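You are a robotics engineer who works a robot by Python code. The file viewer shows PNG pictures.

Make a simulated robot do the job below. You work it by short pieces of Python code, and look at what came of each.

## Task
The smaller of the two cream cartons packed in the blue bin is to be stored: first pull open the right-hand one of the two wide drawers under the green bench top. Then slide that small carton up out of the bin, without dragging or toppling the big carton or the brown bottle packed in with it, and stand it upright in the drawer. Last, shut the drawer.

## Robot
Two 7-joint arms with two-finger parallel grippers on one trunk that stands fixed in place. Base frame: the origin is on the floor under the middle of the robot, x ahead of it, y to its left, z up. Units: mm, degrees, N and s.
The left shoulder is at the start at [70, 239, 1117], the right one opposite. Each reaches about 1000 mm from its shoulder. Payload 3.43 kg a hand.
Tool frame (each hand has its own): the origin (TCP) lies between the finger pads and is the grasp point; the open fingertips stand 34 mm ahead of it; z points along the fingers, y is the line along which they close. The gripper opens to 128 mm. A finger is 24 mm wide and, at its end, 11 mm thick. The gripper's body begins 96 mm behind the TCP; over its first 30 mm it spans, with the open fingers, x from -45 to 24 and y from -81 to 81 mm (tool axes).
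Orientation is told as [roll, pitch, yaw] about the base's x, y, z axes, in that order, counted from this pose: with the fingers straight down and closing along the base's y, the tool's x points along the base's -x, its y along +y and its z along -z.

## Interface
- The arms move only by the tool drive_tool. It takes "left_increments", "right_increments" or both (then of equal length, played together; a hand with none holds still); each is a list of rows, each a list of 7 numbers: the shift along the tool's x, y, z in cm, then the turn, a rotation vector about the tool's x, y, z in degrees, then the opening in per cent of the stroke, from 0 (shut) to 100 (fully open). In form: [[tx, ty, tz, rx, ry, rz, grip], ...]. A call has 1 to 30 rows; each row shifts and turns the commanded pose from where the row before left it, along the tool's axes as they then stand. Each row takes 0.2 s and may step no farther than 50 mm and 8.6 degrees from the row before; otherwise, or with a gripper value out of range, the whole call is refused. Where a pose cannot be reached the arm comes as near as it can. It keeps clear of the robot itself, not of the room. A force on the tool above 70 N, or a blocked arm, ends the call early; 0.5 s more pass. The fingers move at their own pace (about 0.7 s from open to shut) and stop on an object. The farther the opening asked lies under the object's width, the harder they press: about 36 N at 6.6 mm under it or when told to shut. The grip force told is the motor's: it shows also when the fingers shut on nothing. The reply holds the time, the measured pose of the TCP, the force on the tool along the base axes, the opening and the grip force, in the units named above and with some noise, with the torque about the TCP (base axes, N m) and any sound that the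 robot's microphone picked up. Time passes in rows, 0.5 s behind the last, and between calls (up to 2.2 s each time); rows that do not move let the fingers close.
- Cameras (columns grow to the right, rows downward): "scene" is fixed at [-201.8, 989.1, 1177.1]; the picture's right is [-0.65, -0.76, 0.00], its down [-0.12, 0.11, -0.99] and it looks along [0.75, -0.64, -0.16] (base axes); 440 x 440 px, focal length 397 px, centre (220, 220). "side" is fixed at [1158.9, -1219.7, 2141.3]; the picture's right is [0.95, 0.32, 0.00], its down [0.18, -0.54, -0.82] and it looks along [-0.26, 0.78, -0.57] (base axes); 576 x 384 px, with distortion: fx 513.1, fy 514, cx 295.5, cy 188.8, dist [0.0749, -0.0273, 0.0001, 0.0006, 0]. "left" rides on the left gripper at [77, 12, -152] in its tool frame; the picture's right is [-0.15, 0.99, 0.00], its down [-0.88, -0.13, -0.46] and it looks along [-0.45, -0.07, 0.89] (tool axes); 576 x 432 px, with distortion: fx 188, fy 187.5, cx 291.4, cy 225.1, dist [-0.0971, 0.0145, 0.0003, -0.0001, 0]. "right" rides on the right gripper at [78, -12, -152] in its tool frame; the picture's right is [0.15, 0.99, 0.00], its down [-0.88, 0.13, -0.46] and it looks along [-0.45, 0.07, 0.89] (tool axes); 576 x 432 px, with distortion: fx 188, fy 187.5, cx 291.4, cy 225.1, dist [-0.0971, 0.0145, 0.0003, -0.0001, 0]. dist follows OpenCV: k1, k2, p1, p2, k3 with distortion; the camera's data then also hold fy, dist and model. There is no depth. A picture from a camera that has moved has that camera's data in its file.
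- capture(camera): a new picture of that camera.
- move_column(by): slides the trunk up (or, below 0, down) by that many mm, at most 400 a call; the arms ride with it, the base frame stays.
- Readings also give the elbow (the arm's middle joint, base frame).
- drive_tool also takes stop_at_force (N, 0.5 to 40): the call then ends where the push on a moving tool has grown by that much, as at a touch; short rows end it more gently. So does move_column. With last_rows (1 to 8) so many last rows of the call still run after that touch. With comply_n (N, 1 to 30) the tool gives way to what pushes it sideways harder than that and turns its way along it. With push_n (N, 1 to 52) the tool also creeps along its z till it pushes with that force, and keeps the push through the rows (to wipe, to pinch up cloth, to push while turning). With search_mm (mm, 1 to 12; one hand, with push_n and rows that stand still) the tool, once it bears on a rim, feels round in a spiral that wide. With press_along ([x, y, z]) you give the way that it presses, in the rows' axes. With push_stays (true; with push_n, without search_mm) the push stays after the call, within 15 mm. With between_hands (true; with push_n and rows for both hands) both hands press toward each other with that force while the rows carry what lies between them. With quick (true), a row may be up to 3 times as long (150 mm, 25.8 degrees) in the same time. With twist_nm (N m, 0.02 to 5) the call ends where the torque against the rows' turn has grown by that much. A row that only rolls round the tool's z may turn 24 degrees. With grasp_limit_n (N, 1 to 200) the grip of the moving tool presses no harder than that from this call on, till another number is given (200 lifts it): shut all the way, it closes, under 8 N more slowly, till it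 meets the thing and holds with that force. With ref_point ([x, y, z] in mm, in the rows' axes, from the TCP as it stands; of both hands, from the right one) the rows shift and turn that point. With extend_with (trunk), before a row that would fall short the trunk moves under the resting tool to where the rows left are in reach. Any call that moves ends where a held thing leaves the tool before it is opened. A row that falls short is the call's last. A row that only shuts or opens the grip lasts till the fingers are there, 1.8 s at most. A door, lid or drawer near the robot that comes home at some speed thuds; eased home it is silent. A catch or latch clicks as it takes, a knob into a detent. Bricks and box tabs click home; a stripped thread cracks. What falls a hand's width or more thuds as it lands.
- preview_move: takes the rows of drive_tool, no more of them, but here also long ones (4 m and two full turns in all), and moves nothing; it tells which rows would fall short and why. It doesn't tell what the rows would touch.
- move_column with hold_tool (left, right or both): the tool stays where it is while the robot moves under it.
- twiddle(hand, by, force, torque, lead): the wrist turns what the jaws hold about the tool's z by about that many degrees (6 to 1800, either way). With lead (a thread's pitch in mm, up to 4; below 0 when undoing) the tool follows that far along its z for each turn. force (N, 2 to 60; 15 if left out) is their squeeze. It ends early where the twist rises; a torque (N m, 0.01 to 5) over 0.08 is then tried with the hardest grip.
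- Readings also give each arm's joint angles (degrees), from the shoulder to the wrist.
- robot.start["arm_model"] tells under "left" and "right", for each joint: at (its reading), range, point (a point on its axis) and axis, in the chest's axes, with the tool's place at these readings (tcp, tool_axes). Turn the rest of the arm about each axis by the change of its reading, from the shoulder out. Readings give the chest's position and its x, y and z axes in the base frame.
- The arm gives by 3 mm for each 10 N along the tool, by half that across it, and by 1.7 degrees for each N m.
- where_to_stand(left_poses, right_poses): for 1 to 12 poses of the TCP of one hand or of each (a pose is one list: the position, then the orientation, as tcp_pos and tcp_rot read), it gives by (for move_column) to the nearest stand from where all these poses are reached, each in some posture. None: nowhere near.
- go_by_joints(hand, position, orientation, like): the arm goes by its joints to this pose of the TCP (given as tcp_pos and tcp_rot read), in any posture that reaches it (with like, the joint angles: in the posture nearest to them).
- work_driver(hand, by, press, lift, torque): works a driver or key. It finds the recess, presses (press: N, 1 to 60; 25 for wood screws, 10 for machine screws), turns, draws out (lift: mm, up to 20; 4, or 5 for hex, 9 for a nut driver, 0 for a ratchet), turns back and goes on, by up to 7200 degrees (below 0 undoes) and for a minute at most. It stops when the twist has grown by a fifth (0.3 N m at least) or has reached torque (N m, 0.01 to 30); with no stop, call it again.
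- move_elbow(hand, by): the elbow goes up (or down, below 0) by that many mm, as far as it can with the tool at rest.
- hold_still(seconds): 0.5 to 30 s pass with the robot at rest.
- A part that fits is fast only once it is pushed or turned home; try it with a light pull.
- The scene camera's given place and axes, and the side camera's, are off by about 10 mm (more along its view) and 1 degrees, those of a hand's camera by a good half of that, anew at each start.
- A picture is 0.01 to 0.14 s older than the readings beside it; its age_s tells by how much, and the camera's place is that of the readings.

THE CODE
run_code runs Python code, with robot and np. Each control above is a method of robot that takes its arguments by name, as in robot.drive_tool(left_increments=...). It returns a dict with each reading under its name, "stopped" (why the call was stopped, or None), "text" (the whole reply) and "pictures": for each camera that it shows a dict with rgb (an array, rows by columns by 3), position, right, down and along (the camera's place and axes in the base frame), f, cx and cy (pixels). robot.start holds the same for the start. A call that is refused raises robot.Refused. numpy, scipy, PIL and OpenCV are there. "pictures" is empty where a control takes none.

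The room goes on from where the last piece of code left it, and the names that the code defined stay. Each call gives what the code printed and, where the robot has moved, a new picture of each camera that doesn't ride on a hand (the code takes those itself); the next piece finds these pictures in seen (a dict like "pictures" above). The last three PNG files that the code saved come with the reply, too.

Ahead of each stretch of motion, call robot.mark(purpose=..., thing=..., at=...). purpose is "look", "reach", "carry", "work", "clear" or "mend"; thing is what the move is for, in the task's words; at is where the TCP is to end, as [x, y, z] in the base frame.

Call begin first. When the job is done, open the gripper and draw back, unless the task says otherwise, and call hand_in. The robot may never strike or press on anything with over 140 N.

Request:
begin()

```text
The code runs in /workdir/runs/start0.
t: 0.0
left_tcp_pos: [454.4, 494.8, 1141.6]
left_tcp_rot: [0.0, 0.0, 0.1]
left_ft_force: [0.0, 0.4, 0.4]
left_wrist_torque: [0.01, 0.0, 0.01]
left_grip_width: 128.1
left_grip_force: 0.1
left_joint angles: [-6.1, 123.5, 17.6, 104.1, 124.5, -90.5, 21.5]
left_elbow: [126.2, 592.0, 1357.9]
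right_tcp_pos: [602.5, 16.0, 1123.4]
right_tcp_rot: [-0.1, 0.1, -0.1]
right_ft_force: [-0.1, 1.3, -0.5]
right_wrist_torque: [0.02, 0.04, -0.02]
right_grip_width: 128.3
right_grip_force: 0.0
right_joint angles: [110.8, 10.5, -83.3, 79.1, -71.6, 103.5, -108.0]
right_elbow: [470.7, -283.4, 1273.9]
trunk travel left (down, up): [-597.0, 343.0]
chest position: [4.0, 2.1, 1117.3]
chest axes: [[1.0, 0.0002, -0.0036], [-0.0002, 1.0, -0.0018], [0.0036, 0.0018, 1.0]]
at 0 s; pictures: scene, side
```

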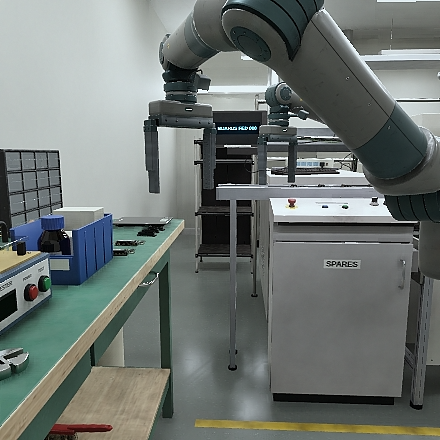

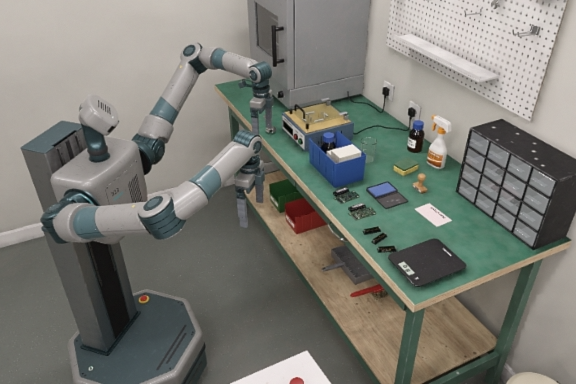

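```python
from PIL import Image
import cv2, json
print(robot.start.keys())
for k,v in robot.start['pictures'].items():
    print(k, {a:b for a,b in v.items() if a!='rgb'})
print(robot.start['arm_model'])
L=robot.capture(camera='left'); R=robot.capture(camera='right')
print(L['text'])
print({a:b for a,b in R['pictures']['right'].items() if a!='rgb'})
def save(p,name,s=2,box=None):
    im=Image.fromarray(np.asarray(p['rgb']).astype(np.uint8))
    if box: im=im.crop(box)
    im=im.resize((int(im.width*s),int(im.height*s)),Image.BICUBIC); im.save(name)
L0=L['pictures']['left'];R0=R['pictures']['right']
S0=robot.start['pictures']['side'];C0=robot.start['pictures']['scene']
save(L0,'l.png');save(R0,'r.png');save(S0,'s.png',4,(230,80,480,330))
```

```text
dict_keys(['stopped', 'text', 't', 'left_tcp_pos', 'left_tcp_rot', 'left_ft_force', 'left_wrist_torque', 'left_grip_width', 'left_grip_force', 'left_joint angles', 'left_elbow', 'right_tcp_pos', 'right_tcp_rot', 'right_ft_force', 'right_wrist_torque', 'right_grip_width', 'right_grip_force', 'right_joint angles', 'right_elbow', 'trunk travel left (down, up)', 'chest position', 'chest axes', 'pictures', 'arm_model'])
scene {'position': array([-201.8,  989.1, 1177.1]), 'right': array([-0.6491, -0.7607,  0.    ]), 'down': array([-0.1237,  0.1056, -0.9867]), 'along': array([ 0.7506, -0.6405, -0.1626]), 'f': 397.2, 'cx': 220.0, 'cy': 220.0, 'age_s': 0.069}
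right {'position': array([ 525.1,    4.9, 1275.4]), 'right': array([-0.1465,  0.9892, -0.001 ]), 'down': array([0.881 , 0.1309, 0.4547]), 'along': array([ 0.4498,  0.0656, -0.8907]), 'f': 188.0, 'cx': 291.4, 'cy': 225.1, 'fy': 187.5, 'dist': array([-0.0971,  0.0145,  0.0003, -0.0001,  0.    ]), 'model': 'radial', 'age_s': 0.017}
left {'position': array([ 376.8,  506.5, 1292.6]), 'right': array([0.1475, 0.9891, 0.0011]), 'down': array([ 0.8807, -0.1319,  0.455 ]), 'along': array([ 0.4501, -0.0662, -0.8905]), 'f': 188.0, 'cx': 291.4, 'cy': 225.1, 'fy': 187.5, 'dist': array([-0.0971,  0.0145,  0.0003, -0.0001,  0.    ]), 'model': 'radial', 'age_s': 0.026}
side {'position': array([ 1158.9, -1219.7,  2141.3]), 'right': array([0.9481, 0.3181, 0.    ]), 'down': array([ 0.1811, -0.5397, -0.8222]), 'along': array([-0.2615,  0.7795, -0.5693]), 'f': 513.1, 'cx': 295.5, 'cy': 188.8, 'fy': 514.0, 'dist': array([ 0.0749, -0.0273,  0.0001,  0.0006,  0.    ]), 'model': 'radial', 'age_s': 0.064}
{'left': {'at': [-6.14, 123.49, 17.63, 104.14, 124.53, -90.48, 21.52], 'range': [[-66.0, 170.0], [-23.0, 147.0], [-147.0, 147.0], [2.0, 144.0], [-164.0, 164.0], [-115.0, 115.0], [-172.0, 172.0]], 'point': [[66.0, 161.3, 0.9], [66.0, 237.4, 1.0], [73.4, 344.5, 71.8], [122.3, 588.8, 241.8], [232.1, 574.4, 261.8], [445.1, 490.7, 264.9], [445.4, 490.9, 209.9]], 'axis': [[0.0, -1.0, -0.0018], [0.9946, 0.0002, -0.1034], [-0.0571, -0.833, -0.5504], [0.219, 0.5274, -0.8209], [-0.9306, 0.3658, -0.0133], [-0.3658, -0.9307, -0.0051], [-0.0064, -0.003, 1.0]], 'slides': [False, False, False, False, False, False, False], 'tcp': [446.6, 491.4, 28.9], 'tool_axes': [[-1.0, -0.0011, -0.0064], [-0.0011, 1.0, 0.003], [0.0064, 0.003, -1.0]]}, 'right': {'at': [110.76, 10.52, -83.34, 79.09, -71.55, 103.54, -108.02], 'range':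 [[-66.0, 170.0], [-23.0, 147.0], [-147.0, 147.0], [2.0, 144.0], [-164.0, 164.0], [-115.0, 115.0], [-172.0, 172.0]], 'point': [[66.0, -165.3, 0.3], [66.0, -241.4, 0.2], [184.0, -265.0, 45.3], [463.5, -288.1, 156.4], [524.4, -200.4, 192.3], [592.9, 11.0, 246.8], [593.2, 11.2, 191.8]], 'axis': [[0.0, -1.0, -0.0018], [0.3578, 0.0017, -0.9338], [0.9181, -0.1832, 0.3515], [-0.3752, -0.1157, 0.9197], [0.2992, 0.9239, 0.2383], [-0.951, 0.3093, -0.005], [0.006, 0.0026, -1.0]], 'slides': [False, False, False, False, False, False, False], 'tcp': [594.3, 11.7, 10.8], 'tool_axes': [[-1.0, -0.0001, -0.006], [-0.0001, 1.0, 0.0026], [0.006, 0.0026, -1.0]]}}
taken
{'position': array([ 525.1,    4.9, 1275.4]), 'right': array([-0.1465,  0.9892, -0.001 ]), 'down': array([0.881 , 0.1309, 0.4547]), 'along': array([ 0.4498,  0.0656, -0.8907]), 'f': 188.0, 'cx': 291.4, 'cy': 225.1, 'fy': 187.5, 'dist': array([-0.0971,  0.0145,  0.0003, -0.0001,  0.    ]), 'model': 'radial', 'age_s': 0.017}
at 0 s; pictures: l.png, r.png, s.png
```

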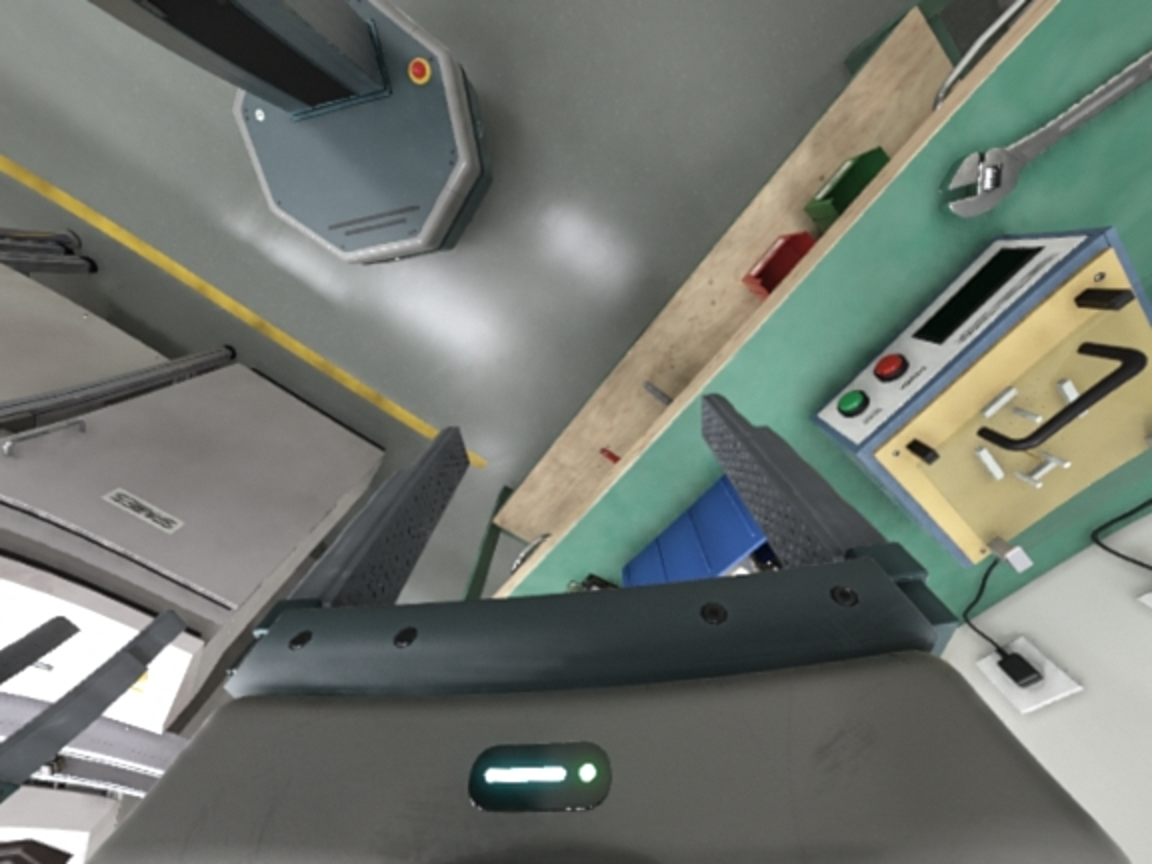

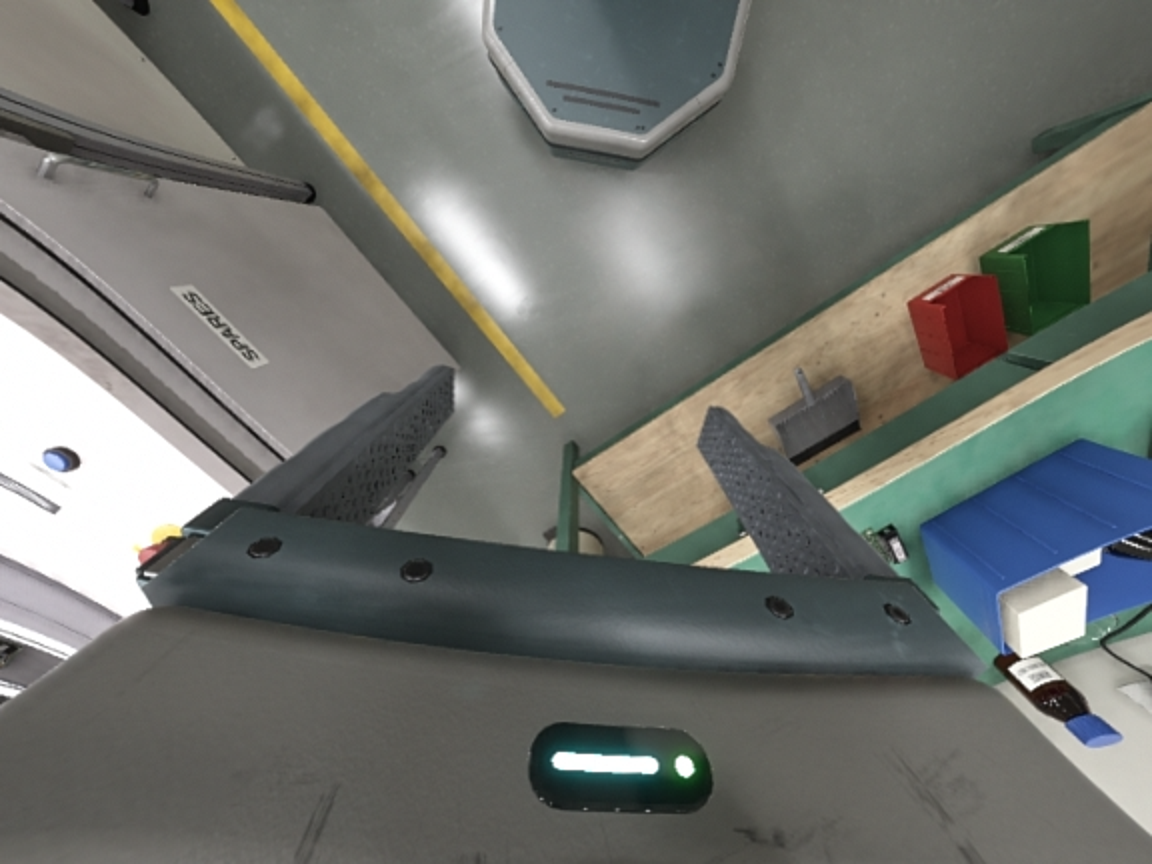

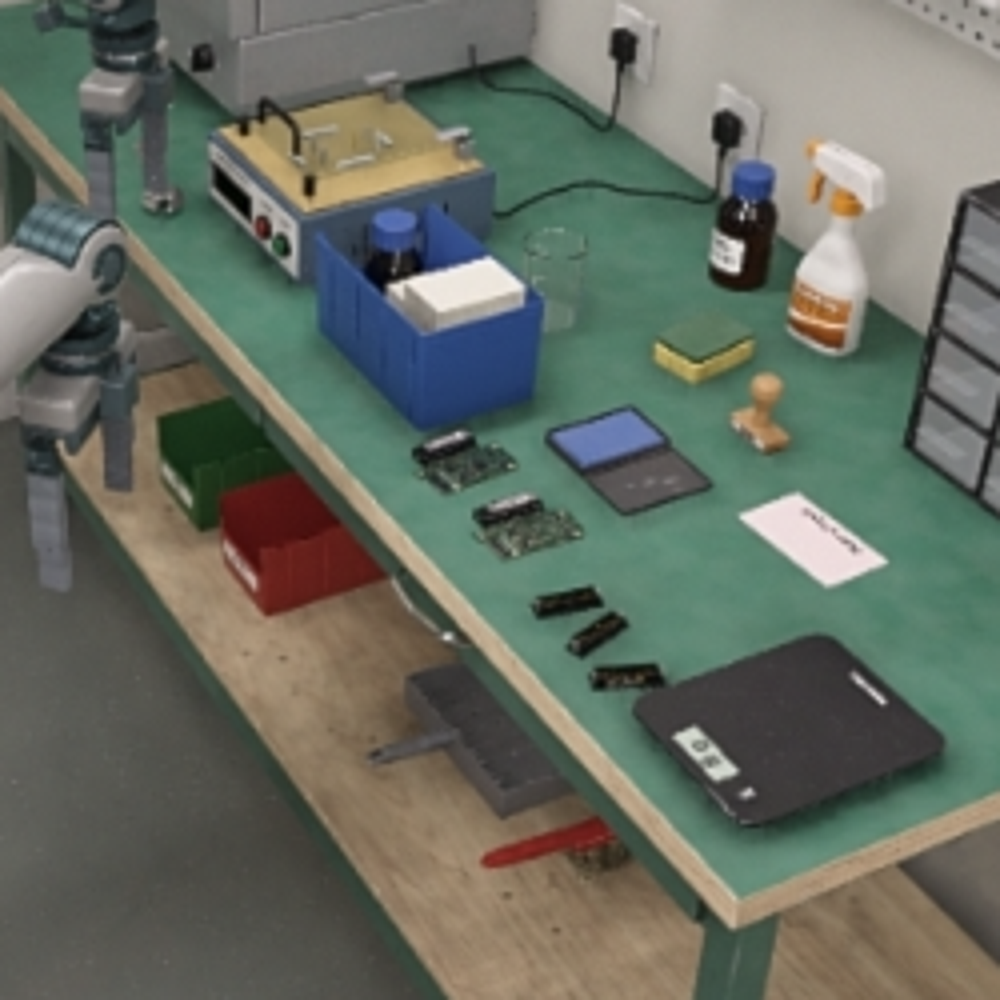

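```python
from scipy.spatial.transform import Rotation as Rot
def ray(p,u,v):
    K=np.array([[p['f'],0,p['cx']],[0,p.get('fy',p['f']),p['cy']],[0,0,1.]])
    d=np.array(p.get('dist',np.zeros(5)),float)
    n=cv2.undistortPointsIter(np.array([[[u,v]]],float),K,d,None,None,(3,100,1e-9))[0,0]
    r=n[0]*np.array(p['right'])+n[1]*np.array(p['down'])+np.array(p['along'])
    return np.array(p['position'],float),r/np.linalg.norm(r)
def proj(p,X):
    X=np.atleast_2d(np.array(X,float))-np.array(p['position'])
    c=np.stack([X@p['right'],X@p['down'],X@p['along']],1)
    K=np.array([[p['f'],0,p['cx']],[0,p.get('fy',p['f']),p['cy']],[0,0,1.]])
    return cv2.projectPoints(c,np.zeros(3),np.zeros(3),K,np.array(p.get('dist',np.zeros(5)),float))[0][:,0]
def tri(*obs):
    A=np.zeros((3,3));b=np.zeros(3);rs=[ray(*o) for o in obs]
    for o,r in rs:
        M=np.eye(3)-np.outer(r,r);A+=M;b+=M@o
    X=np.linalg.solve(A,b)
    return X.round(1),[round(float(np.linalg.norm(np.cross(X-o,r))),1) for o,r in rs]
def onz(p,u,v,z):
    o,r=ray(p,u,v);return (o+r*(z-o[2])/r[2]).round(1)
from PIL import ImageDraw
def zoom(p,name,box,s=8,pts=None,step=10,gain=1.0):
    a=np.asarray(p['rgb']).astype(float)
    if gain!=1: a=255*(a/255)**(1/gain)
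    im=Image.fromarray(a.clip(0,255).astype(np.uint8)).crop(box)
    im=im.resize((int(im.width*s),int(im.height*s)),Image.BICUBIC)
    d=ImageDraw.Draw(im)
    for u in range((box[0]//step+1)*step,box[2],step):
        x=(u-box[0]+.5)*s;d.line([(x,0),(x,8)],fill='yellow');d.text((x+2,8),str(u),fill='yellow')
    for v in range((box[1]//step+1)*step,box[3],step):
        y=(v-box[1]+.5)*s;d.line([(0,y),(8,y)],fill='yellow');d.text((10,y-5),str(v),fill='yellow')
    if pts is not None:
        for u,v in proj(p,pts):
            x=(u-box[0]+.5)*s;y=(v-box[1]+.5)*s;d.ellipse([x-2,y-2,x+2,y+2],outline='red')
    im.save(name)
zoom(C0,'a.png',(0,190,200,340),6)
zoom(S0,'b.png',(295,120,385,200),12)
zoom(R0,'c.png',(350,170,576,380),5)
```

```text
at 0 s; pictures: a.png, b.png, c.png
```

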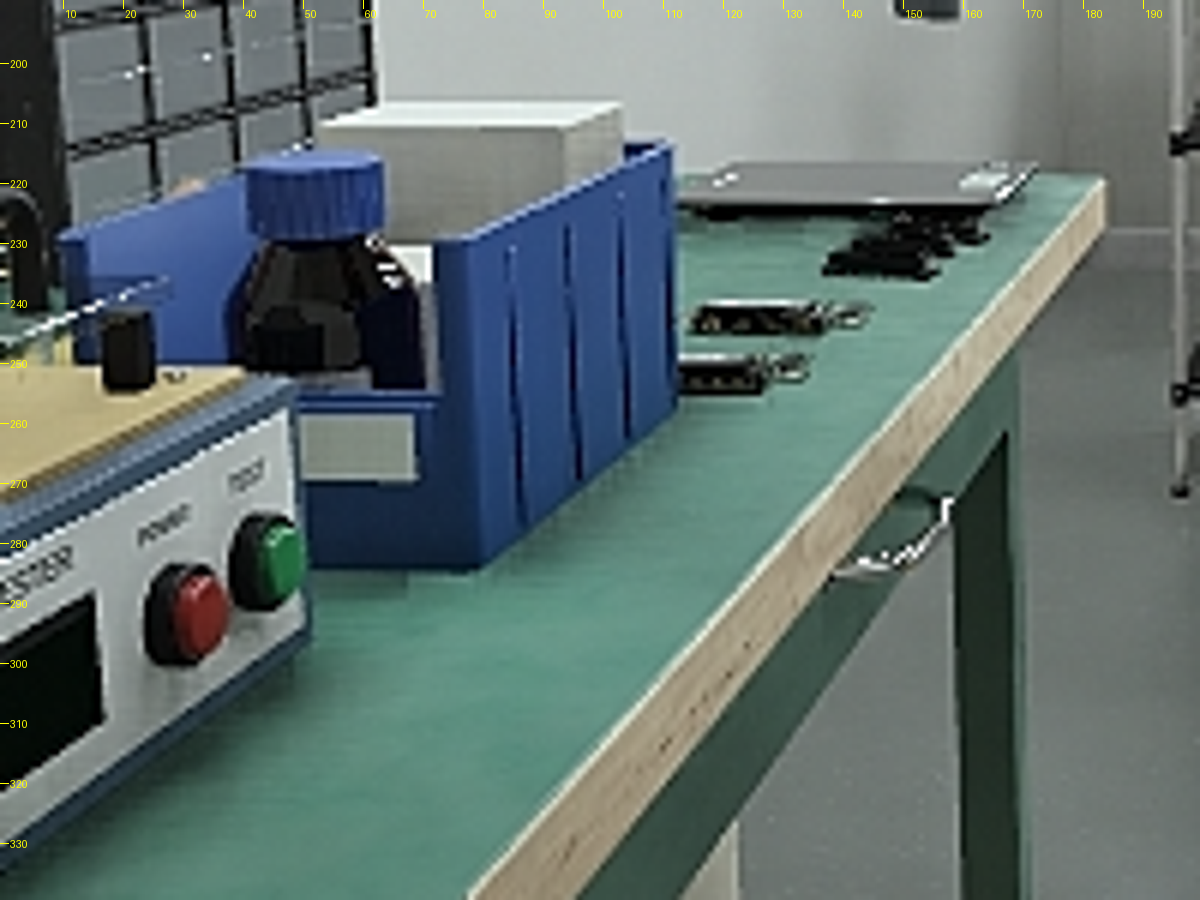

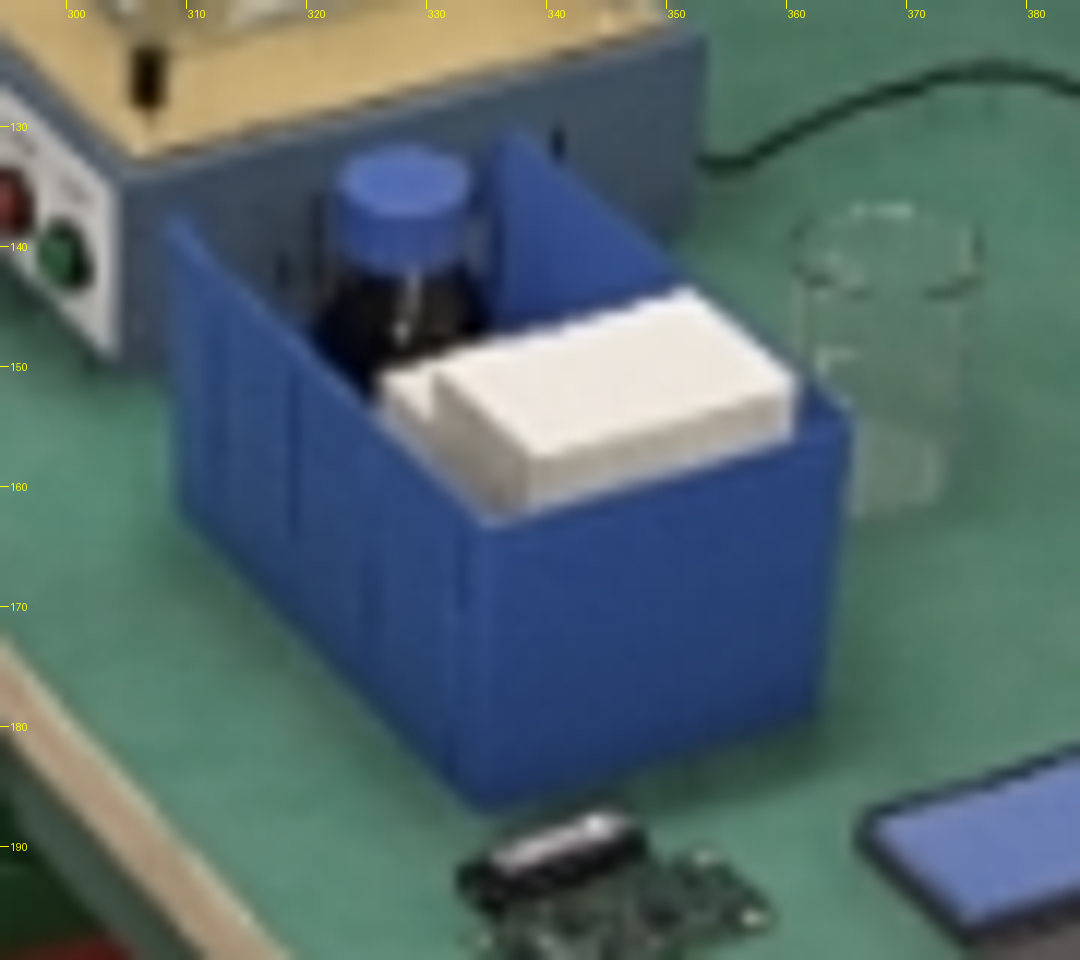

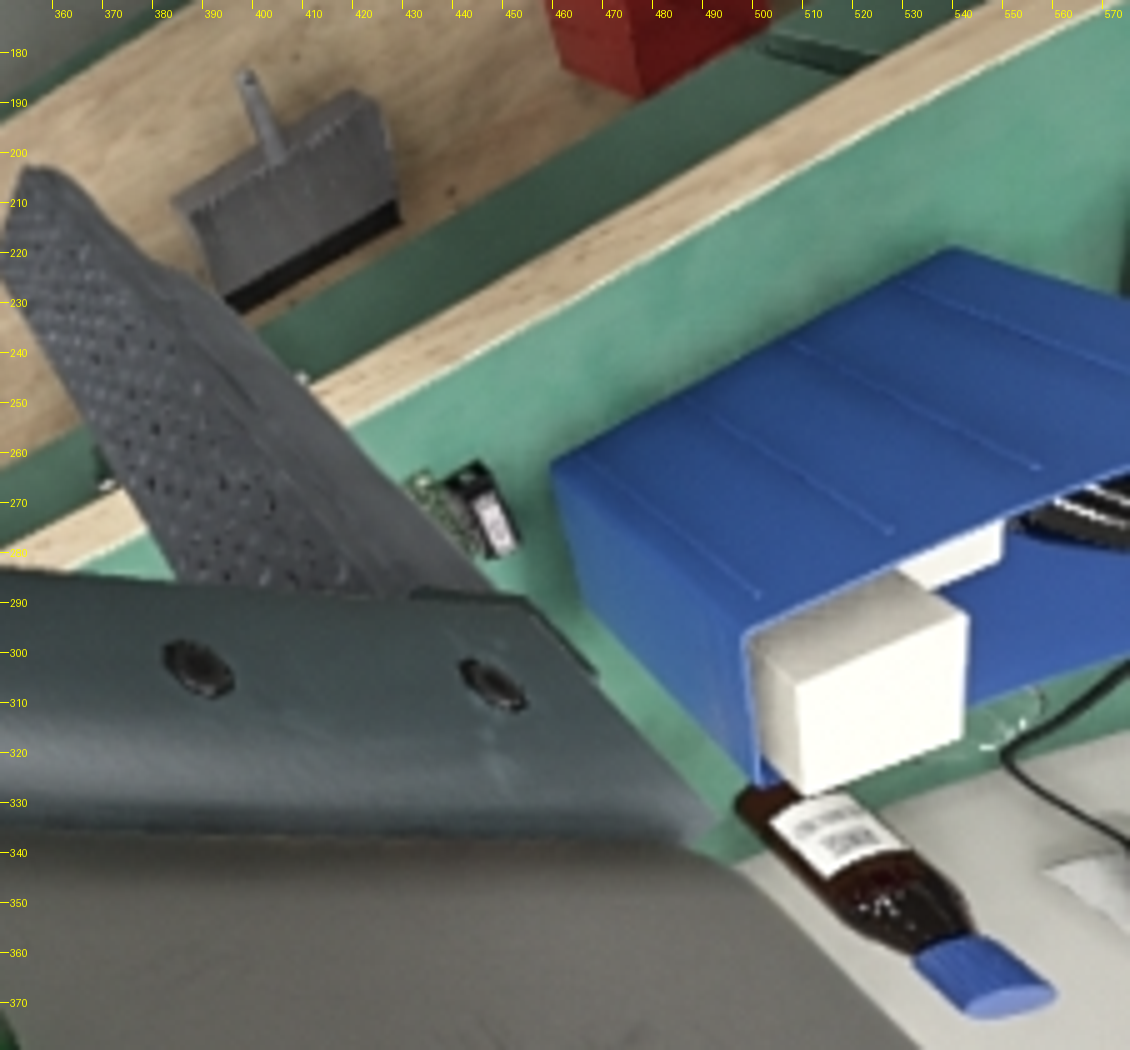

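```python
print('bin bot front right',tri((S0,334.5,187),(R0,459.7,262.5),(C0,112,257.5)))
print('bin bot front left',tri((S0,309.3,162),(R0,540,218.5),(C0,79.5,284)))
print('bin top front right',tri((S0,335,163),(R0,498.5,296),(C0,111,213.5)))
print('bin top front left',tri((S0,309,137.5),(C0,76,229.5)))
print('bin top back left',tri((S0,337,130),(C0,10,228)))
print('bin top back right',tri((S0,365,154),(R0,501,326)))
print('big fr',tri((S0,338.5,157.3),(R0,508.7,306),(C0,103,206.5)))
print('big fl',tri((S0,330.5,149.8),(R0,543,292.3),(C0,93,210.5)))
print('big bl',tri((S0,351.5,143.7),(R0,541.7,316.7),(C0,52,210)))
print('big br',tri((S0,360.5,151),(R0,510.3,328.3),(C0,64,206.3)))
print('small fl',tri((S0,326,150.7),(R0,550,273)))
print('cap',tri((S0,328.3,134.6),(C0,51.5,216)))
print('bench corner',tri((S0,413.5,304.5),(C0,183,218.8)))
zoom(S0,'a.png',(280,160,430,330),6,gain=1.4)
zoom(C0,'b.png',(0,250,200,440),5,gain=1.4)
zoom(L0,'c.png',(220,180,420,320),6)
```

```text
bin bot front right (array([759.1, 530.9, 902.3]), [15.5, 18.4, 13.1])
bin bot front left (array([596. , 686.8, 903.6]), [13.1, 15.9, 9.0])
bin top front right (array([ 757.8,  530.7, 1022.6]), [16.6, 16.9, 10.8])
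bin top front left (array([ 577.8,  701.7, 1029.2]), [0.3, 0.3])
bin top back left (array([ 679.1,  799.6, 1031.6]), [2.1, 2.1])
bin top back right (array([ 853.1,  595.1, 1039.3]), [14.5, 14.5])
big fr (array([ 767.6,  547.6, 1041.5]), [17.0, 17.4, 10.5])
big fl (array([ 718.7,  597.6, 1041.3]), [15.5, 15.5, 8.2])
big bl (array([ 792.3,  670. , 1042.4]), [17.2, 17.8, 8.0])
big br (array([ 842.8,  621.7, 1042.1]), [17.9, 19.1, 9.7])
small fl (array([ 685.9,  600.4, 1025.5]), [10.8, 10.8])
cap (array([ 660.6,  721. , 1048.4]), [0.6, 0.6])
bench corner (array([1161.3,   12.8,  895.8]), [19.1, 19.1])
at 0 s; pictures: a.png, b.png, c.png
```

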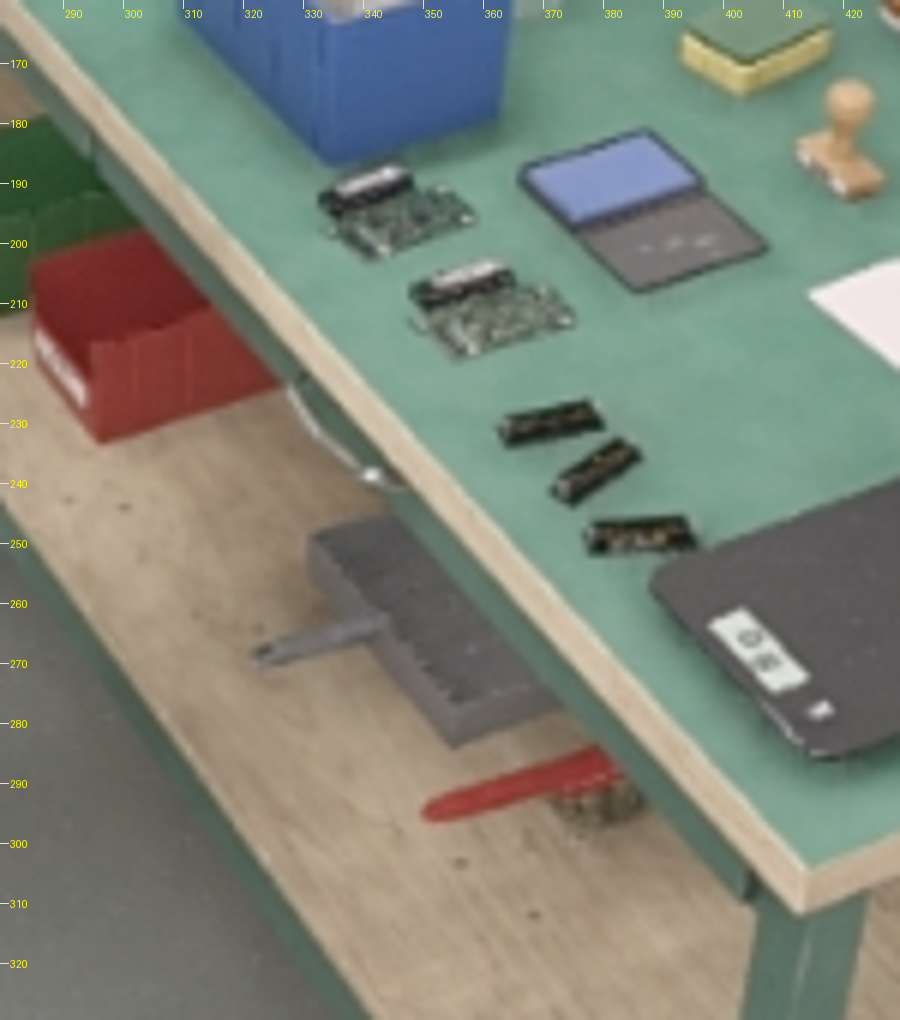

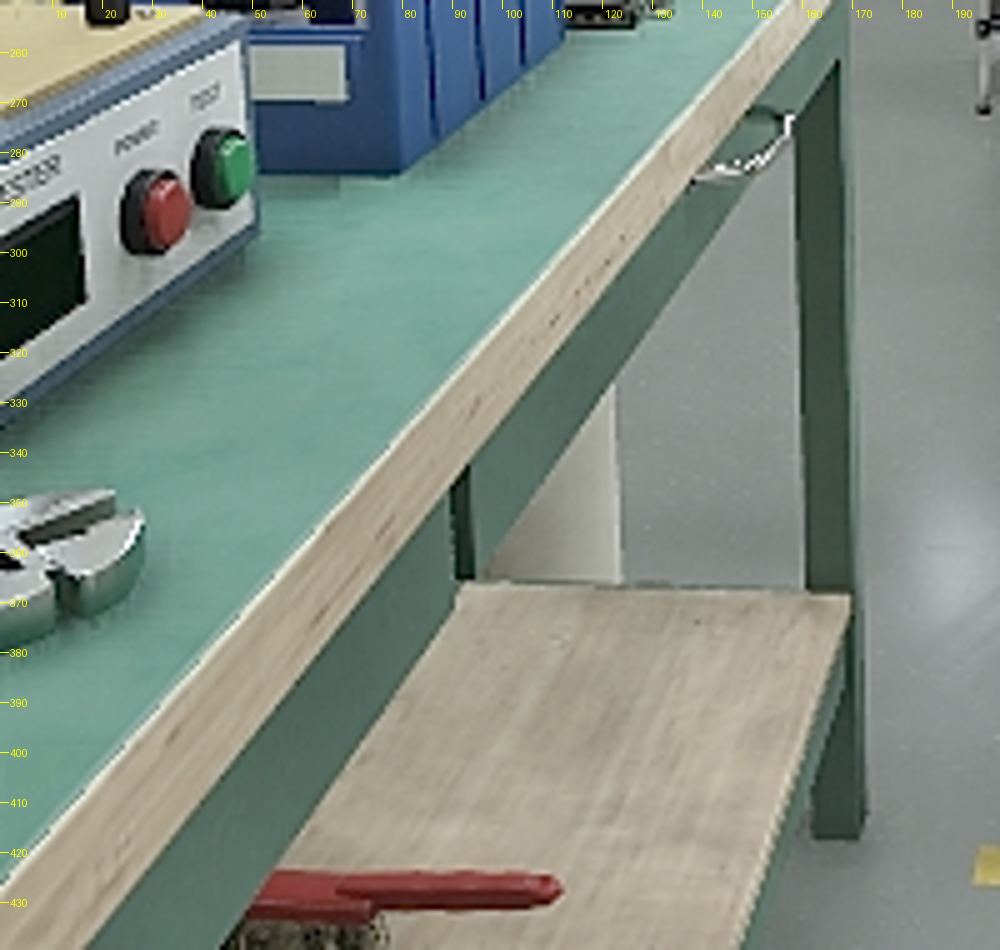

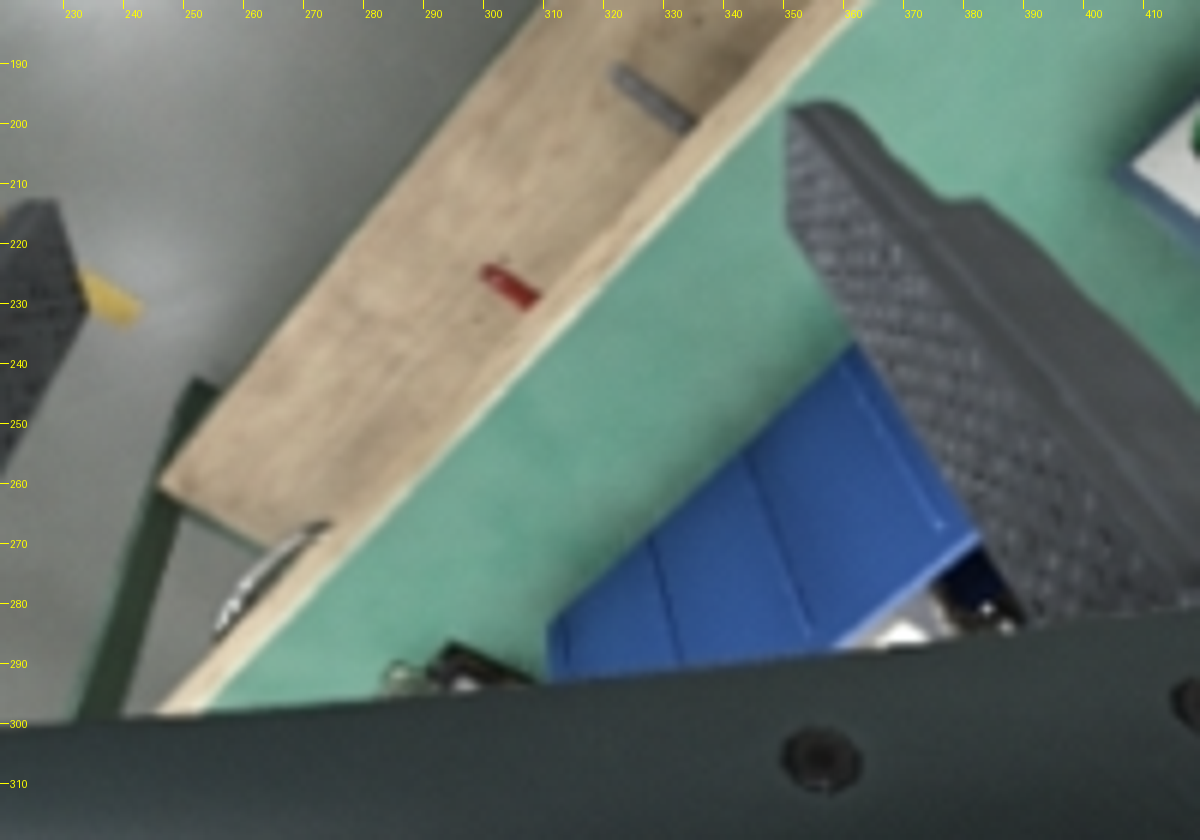

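```python
R_0=np.diag([-1.,1,-1])
def Rm(rpy): return Rot.from_euler('xyz',rpy,degrees=True).as_matrix()@R_0
def rpy(Rr): return Rot.from_matrix(Rr@R_0.T).as_euler('xyz',degrees=True)
st=robot.start
def tips(st,h):
    p=np.array(st[h+'_tcp_pos']);Rr=Rm(st[h+'_tcp_rot']);w=st[h+'_grip_width']/2
    return np.array([p+Rr@np.array([x,s*(w+t),34]) for s in(-1,1) for x in(-12,12) for t in (0,11)])
T=np.vstack([tips(st,'left'),tips(st,'right')])
zoom(C0,'a.png',(130,80,310,210),6,T)
zoom(S0,'b.png',(215,90,305,240),7,T)
zoom(R0,'c.png',(170,160,410,290),5,tips(st,'right'))
```

```text
at 0 s; pictures: a.png, b.png, c.png
```

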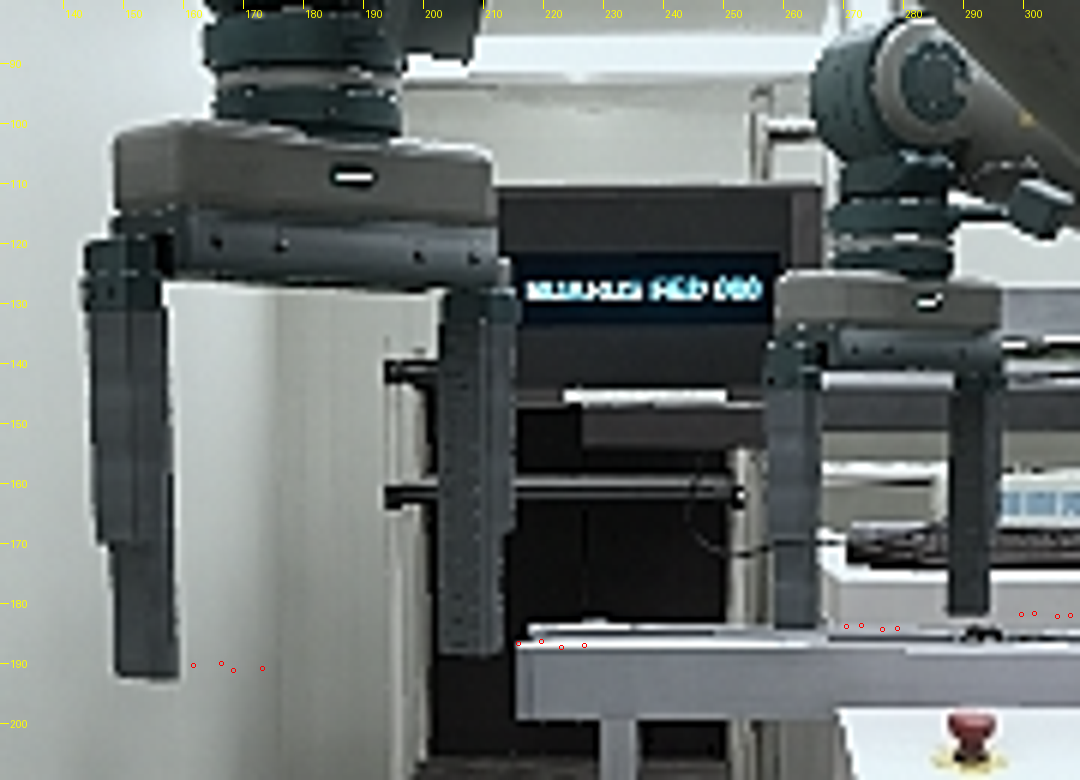

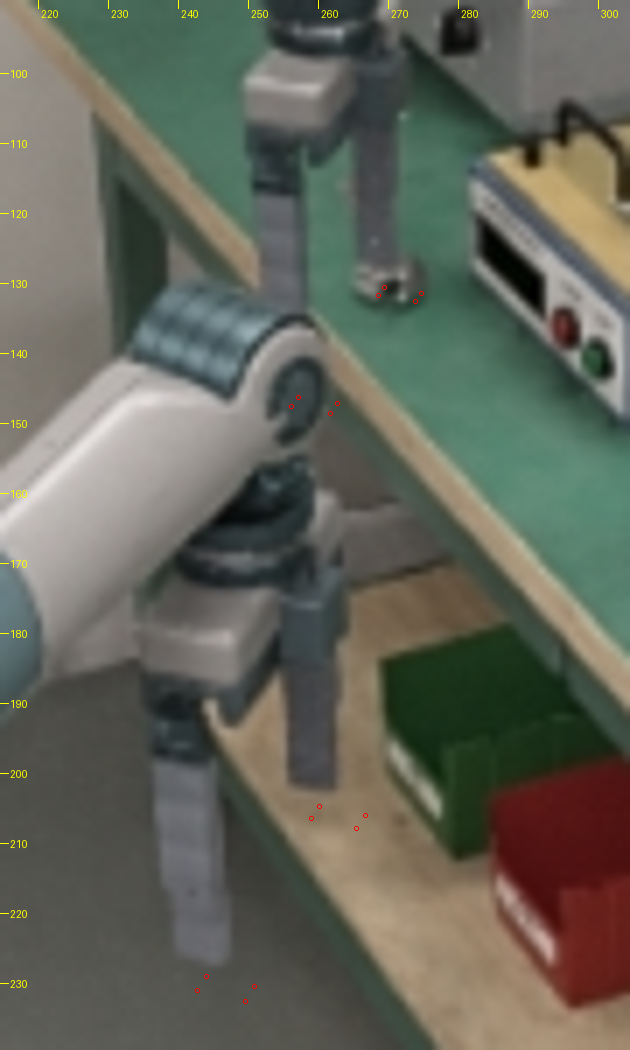

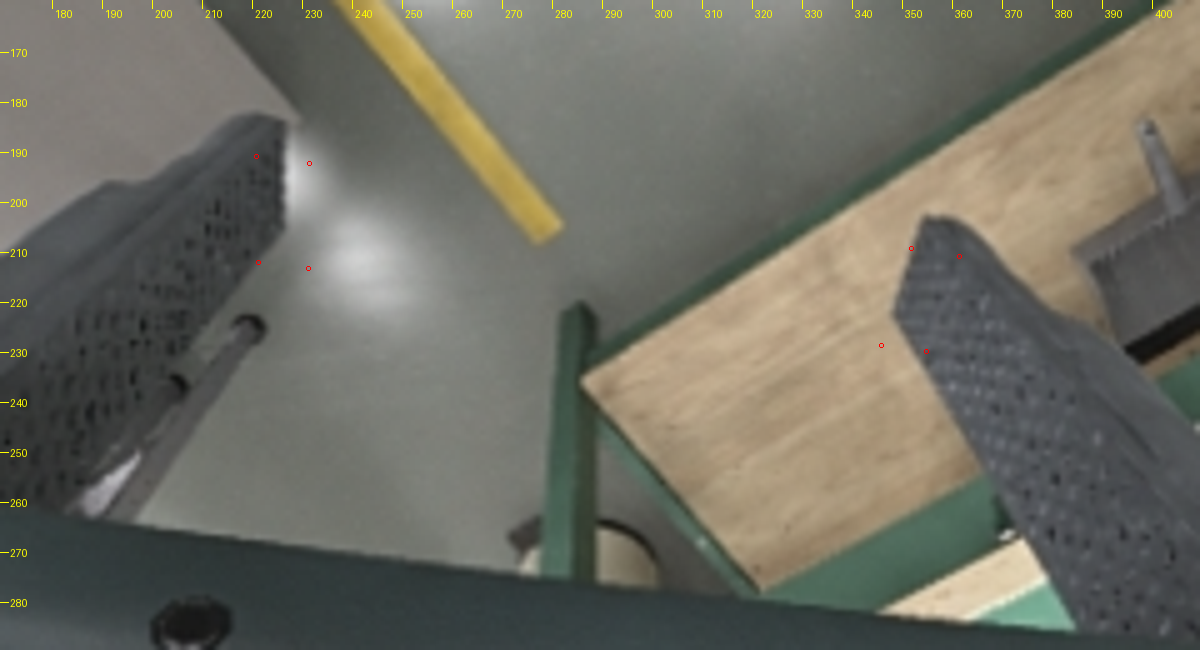

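```python
zoom(L0,'a.png',(170,160,410,290),5,tips(st,'left'))
zoom(L0,'b.png',(380,0,576,300),4)
zoom(C0,'c.png',(140,170,440,440),4,gain=1.3)
```

```text
at 0 s; pictures: a.png, b.png, c.png
```

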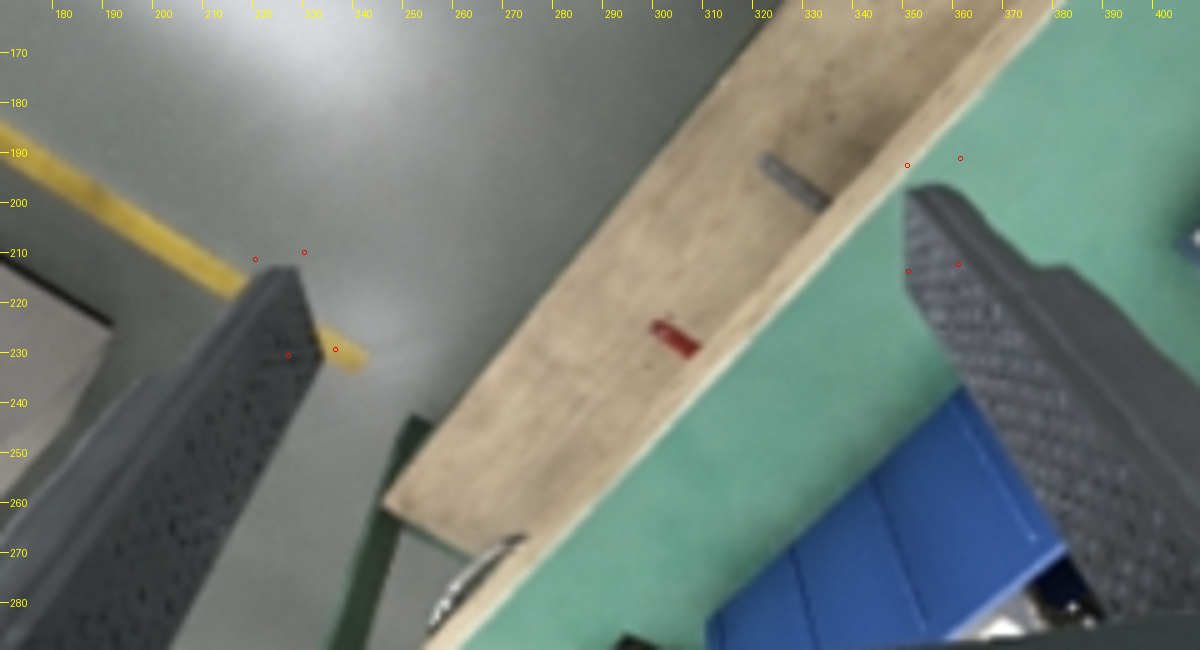

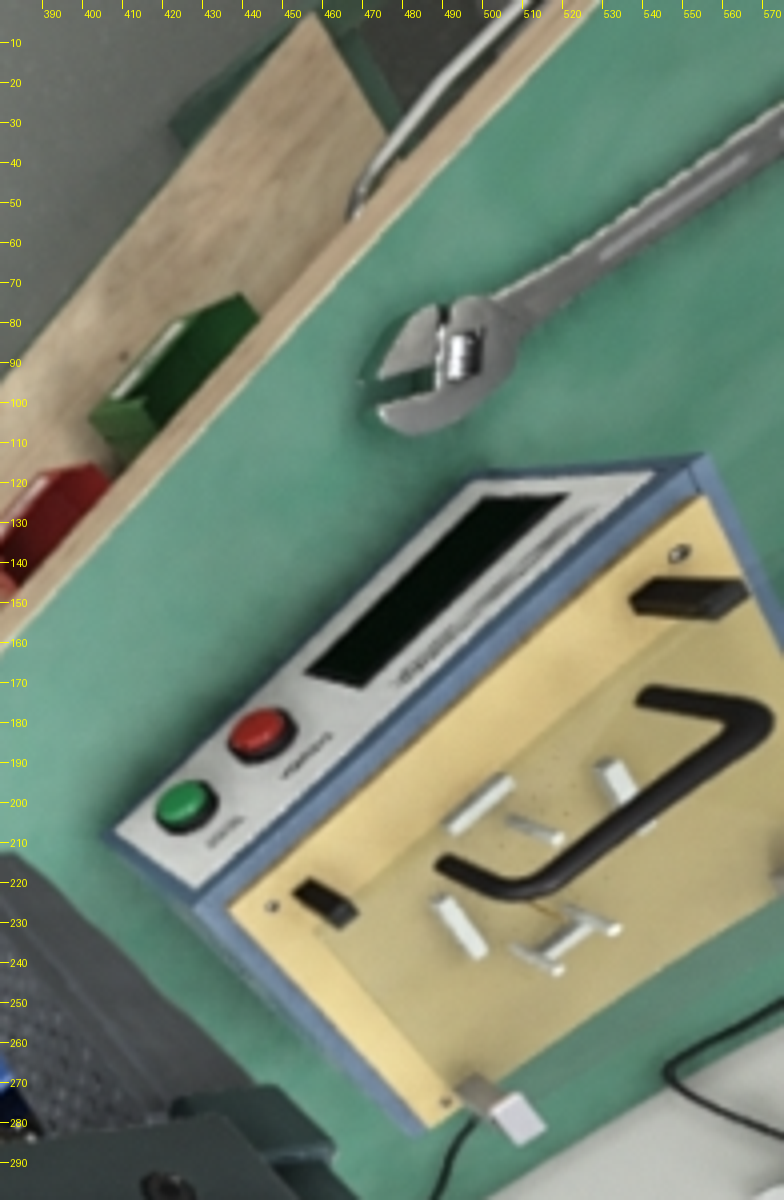

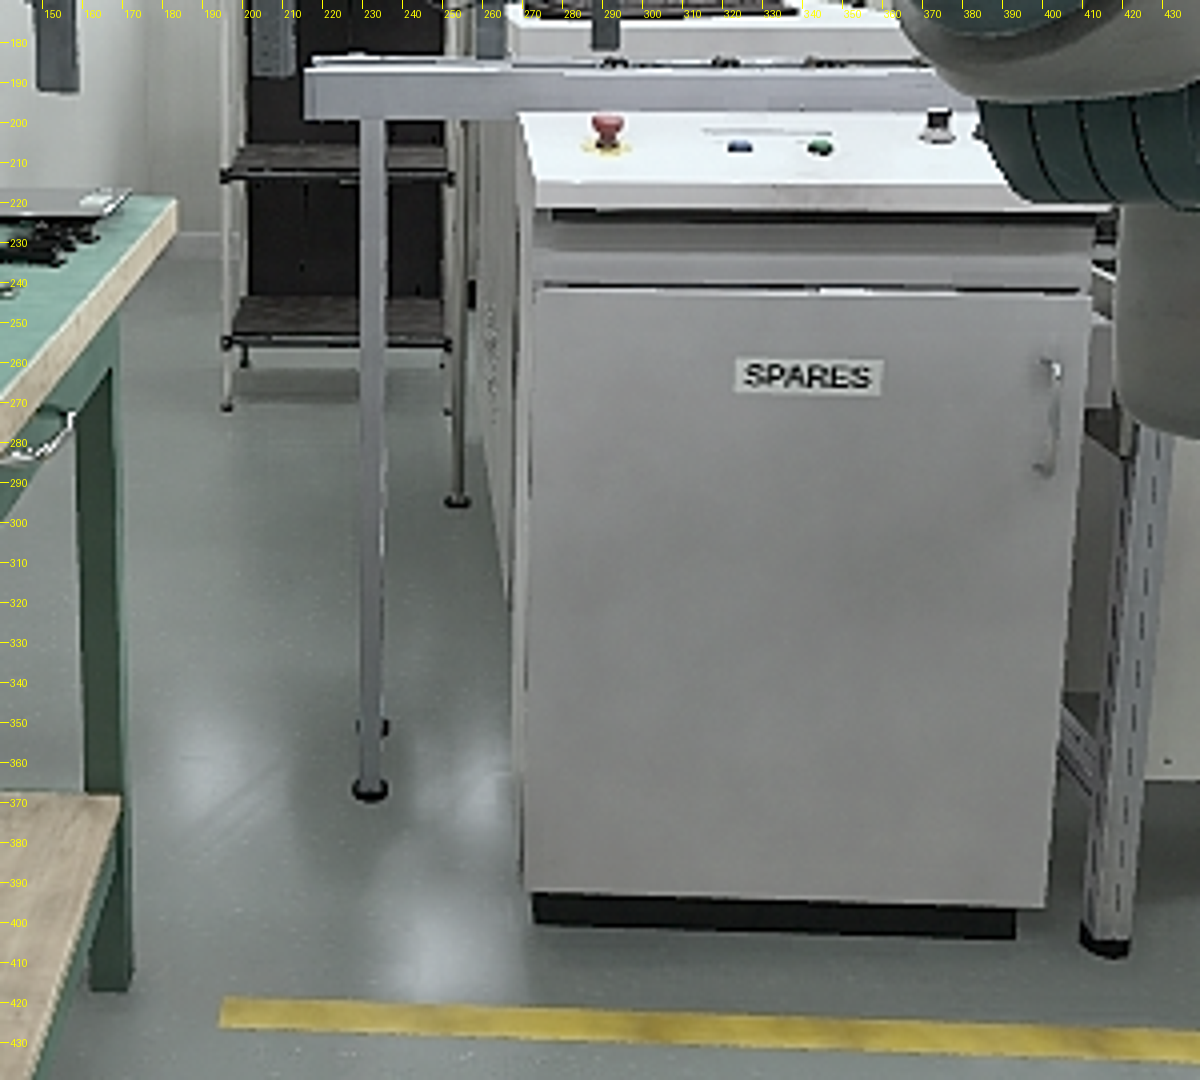

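```python
from scipy.optimize import least_squares
pics={'S0':(S0,'side'),'C0':(C0,'scene'),'L0':(L0,'left'),'R0':(R0,'right')}
cams=['side','scene','left','right']
def corr(p,x):
    A=np.stack([p['right'],p['down'],p['along']],1)
    U,_,V=np.linalg.svd(A);A=U@V
    B=A@Rot.from_rotvec(x[3:],degrees=True).as_matrix()
    q=dict(p);q['position']=np.array(p['position'])+A@x[:3];q['right'],q['down'],q['along']=B.T;return q
def tp(st,h,v): return np.array(st[h+'_tcp_pos'])+Rm(st[h+'_tcp_rot'])@np.array(v,float)
known=[('R0',tp(st,'right',[12,-64,34]),(227,183.5),1.),('R0',tp(st,'right',[-12,-64,34]),(226.5,205.5),1.),
('R0',tp(st,'right',[12,64,34]),(354.3,202.5),1.),('R0',tp(st,'right',[-12,64,34]),(348,222),1.),
('L0',tp(st,'left',[12,-64,34]),(229,212.8),1.),('L0',tp(st,'left',[-12,-64,34]),(234.5,231),1.),
('L0',tp(st,'left',[12,64,34]),(350.5,197),1.),('L0',tp(st,'left',[-12,64,34]),(350.5,217.5),1.),
('C0',tp(st,'left',[0,69.5,34]),(153.8,192.2),.7),('C0',tp(st,'left',[0,-69.5,34]),(208,188.5),.7),
('C0',tp(st,'right',[0,69.5,34]),(262,184),1),('C0',tp(st,'right',[0,-69.5,34]),(290.7,181.8),.7),
('S0',tp(st,'right',[0,64,34]),(259.1,202.2),.7),('S0',tp(st,'right',[0,-75,34]),(243.2,227),.7)]
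obs={
'bbfr':{'S0':(334.5,187),'R0':(459.7,262.5),'C0':(112,257.5),'L0':(310.5,283)},
'bbfl':{'S0':(309.3,162),'R0':(540,218.5),'C0':(79.5,284)},
'btfr':{'S0':(335,163),'R0':(498.5,296),'C0':(111,213.5)},
'btfl':{'S0':(309,137.5),'C0':(76,229.5)},
'btbl':{'S0':(337,130),'C0':(10,228)},
'btbr':{'S0':(365,154),'R0':(501,326)},
'gfr':{'S0':(338.5,157.3),'R0':(508.7,306),'C0':(103,206.5)},
'gfl':{'S0':(330.5,149.8),'R0':(543,292.3),'C0':(93,210.5)},
'gbl':{'S0':(351.5,143.7),'R0':(541.7,316.7),'C0':(52,210)},
'gbr':{'S0':(360.5,151),'R0':(510.3,328.3),'C0':(64,206.3)},
'sfl':{'S0':(326,150.7),'R0':(550,273)},
'cap':{'S0':(328.3,134.6),'C0':(51.5,216)},
'corner':{'S0':(413.5,304.5),'C0':(183,218.8)},
'red':{'S0':(294.7,136.3),'C0':(33.5,292),'L0':(443,182.5)},
'green':{'S0':(299.3,141),'C0':(47,282.7),'L0':(424.5,200.3)},
'y1':{'C0':(194.6,418.6),'R0':(277.3,208.5),'L0':(241.7,234)},
'y2':{'C0':(194.3,426),'R0':(282.3,204.8),'L0':(243.3,230.5)},
'shelf':{'C0':(169.5,368.4),'R0':(285.7,235.7),'L0':(246,260)},
'brush':{'C0':(112,427.5),'S0':(349.7,294.7),'L0':(299.6,224.3)},
'dust':{'S0':(321.3,269.3),'R0':(398.4,183),'L0':(321.6,191.3)},
'door':{'C0':(270.8,392.3),'R0':(229.6,183),'L0':(192,225)},
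}
def BA(obs,known,verbose=True,extra=None):
    names=list(obs)
    X0=np.concatenate([tri(*[(pics[k][0],*uv[:2]) for k,uv in obs[n].items()])[0] for n in names])
    def f(x,det=False):
        cp={k:corr(p,x[6*cams.index(c):][:6]) for k,(p,c) in pics.items()};r=[];lab=[]
        for i,c in enumerate(cams):
            s=1 if i<2 else .6
            r+=list(x[6*i:6*i+6]/(s*np.array([10,10,15,1,1,1])))
        P={n:x[24+3*i:27+3*i] for i,n in enumerate(names)}
        for k in pics:
            it=[(X,uv,s,'known') for kk,X,uv,s in known if kk==k]+[(P[n],obs[n][k][:2],obs[n][k][2] if len(obs[n][k])>2 else .7,n) for n in names if k in obs[n]]
            if not it: continue
            e=proj(cp[k],[a[0] for a in it])-np.array([a[1] for a in it])
            r+=list((e/np.array([a[2] for a in it])[:,None]).ravel())
            lab+=[(k,a[3],ee.round(1)) for a,ee in zip(it,e)]
        r+=[P['y1'][2]/3,P['y2'][2]/3]
        if extra: r+=list(extra(P))
        return (P,lab) if det else np.array(r)
    s=least_squares(f,np.r_[np.zeros(24),X0],loss='soft_l1',x_scale='jac',max_nfev=60)
    P,lab=f(s.x,True)
    if verbose:
        print(s.x[:24].reshape(4,6).round(2))
        print([l for l in lab if np.abs(l[2]).max()>1.3])
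    return {c:s.x[6*i:6*i+6] for i,c in enumerate(cams)},P
cal,P=BA(obs,known)
for n in P: print(n,P[n].round(1))
```

```text
[[ 5.2  -2.47 -3.19 -0.66  0.19  0.37]
 [ 5.25 -8.16 -4.19 -0.4   1.55  0.27]
 [ 2.39 -4.61  0.98 -0.38 -0.28 -0.76]
 [-1.09  5.18 10.9  -0.45  0.62 -0.24]]
[]
bbfr [764.7 505.4 902.6]
bbfl [607.4 661.1 903.3]
btfr [ 764.2  502.  1023.8]
btfl [ 603.5  663.3 1025. ]
btbl [ 704.2  764.  1026.8]
btbr [ 866.4  601.5 1023.9]
gfr [ 774.1  518.5 1042.2]
gfl [ 726.8  568.3 1042.5]
gbl [ 800.2  641.6 1042.6]
gbr [ 848.9  593.1 1042.2]
sfl [ 697.1  607.2 1011.7]
cap [ 686.1  682.8 1045.5]
corner [1165.   -35.1  897.5]
red [496.2 787.1 946.5]
green [529.2 753.4 947.3]
y1 [ 1.0653e+03 -6.0000e+00  4.0000e-01]
y2 [ 1.0307e+03  2.3300e+01 -1.0000e-01]
shelf [1141.1   70.7  244.1]
brush [871.1 480.2 316.5]
dust [692.4 620.3 300.7]
door [ 903.6 -337.7   64.7]
at 0 s; pictures: none, as the robot has not moved
```

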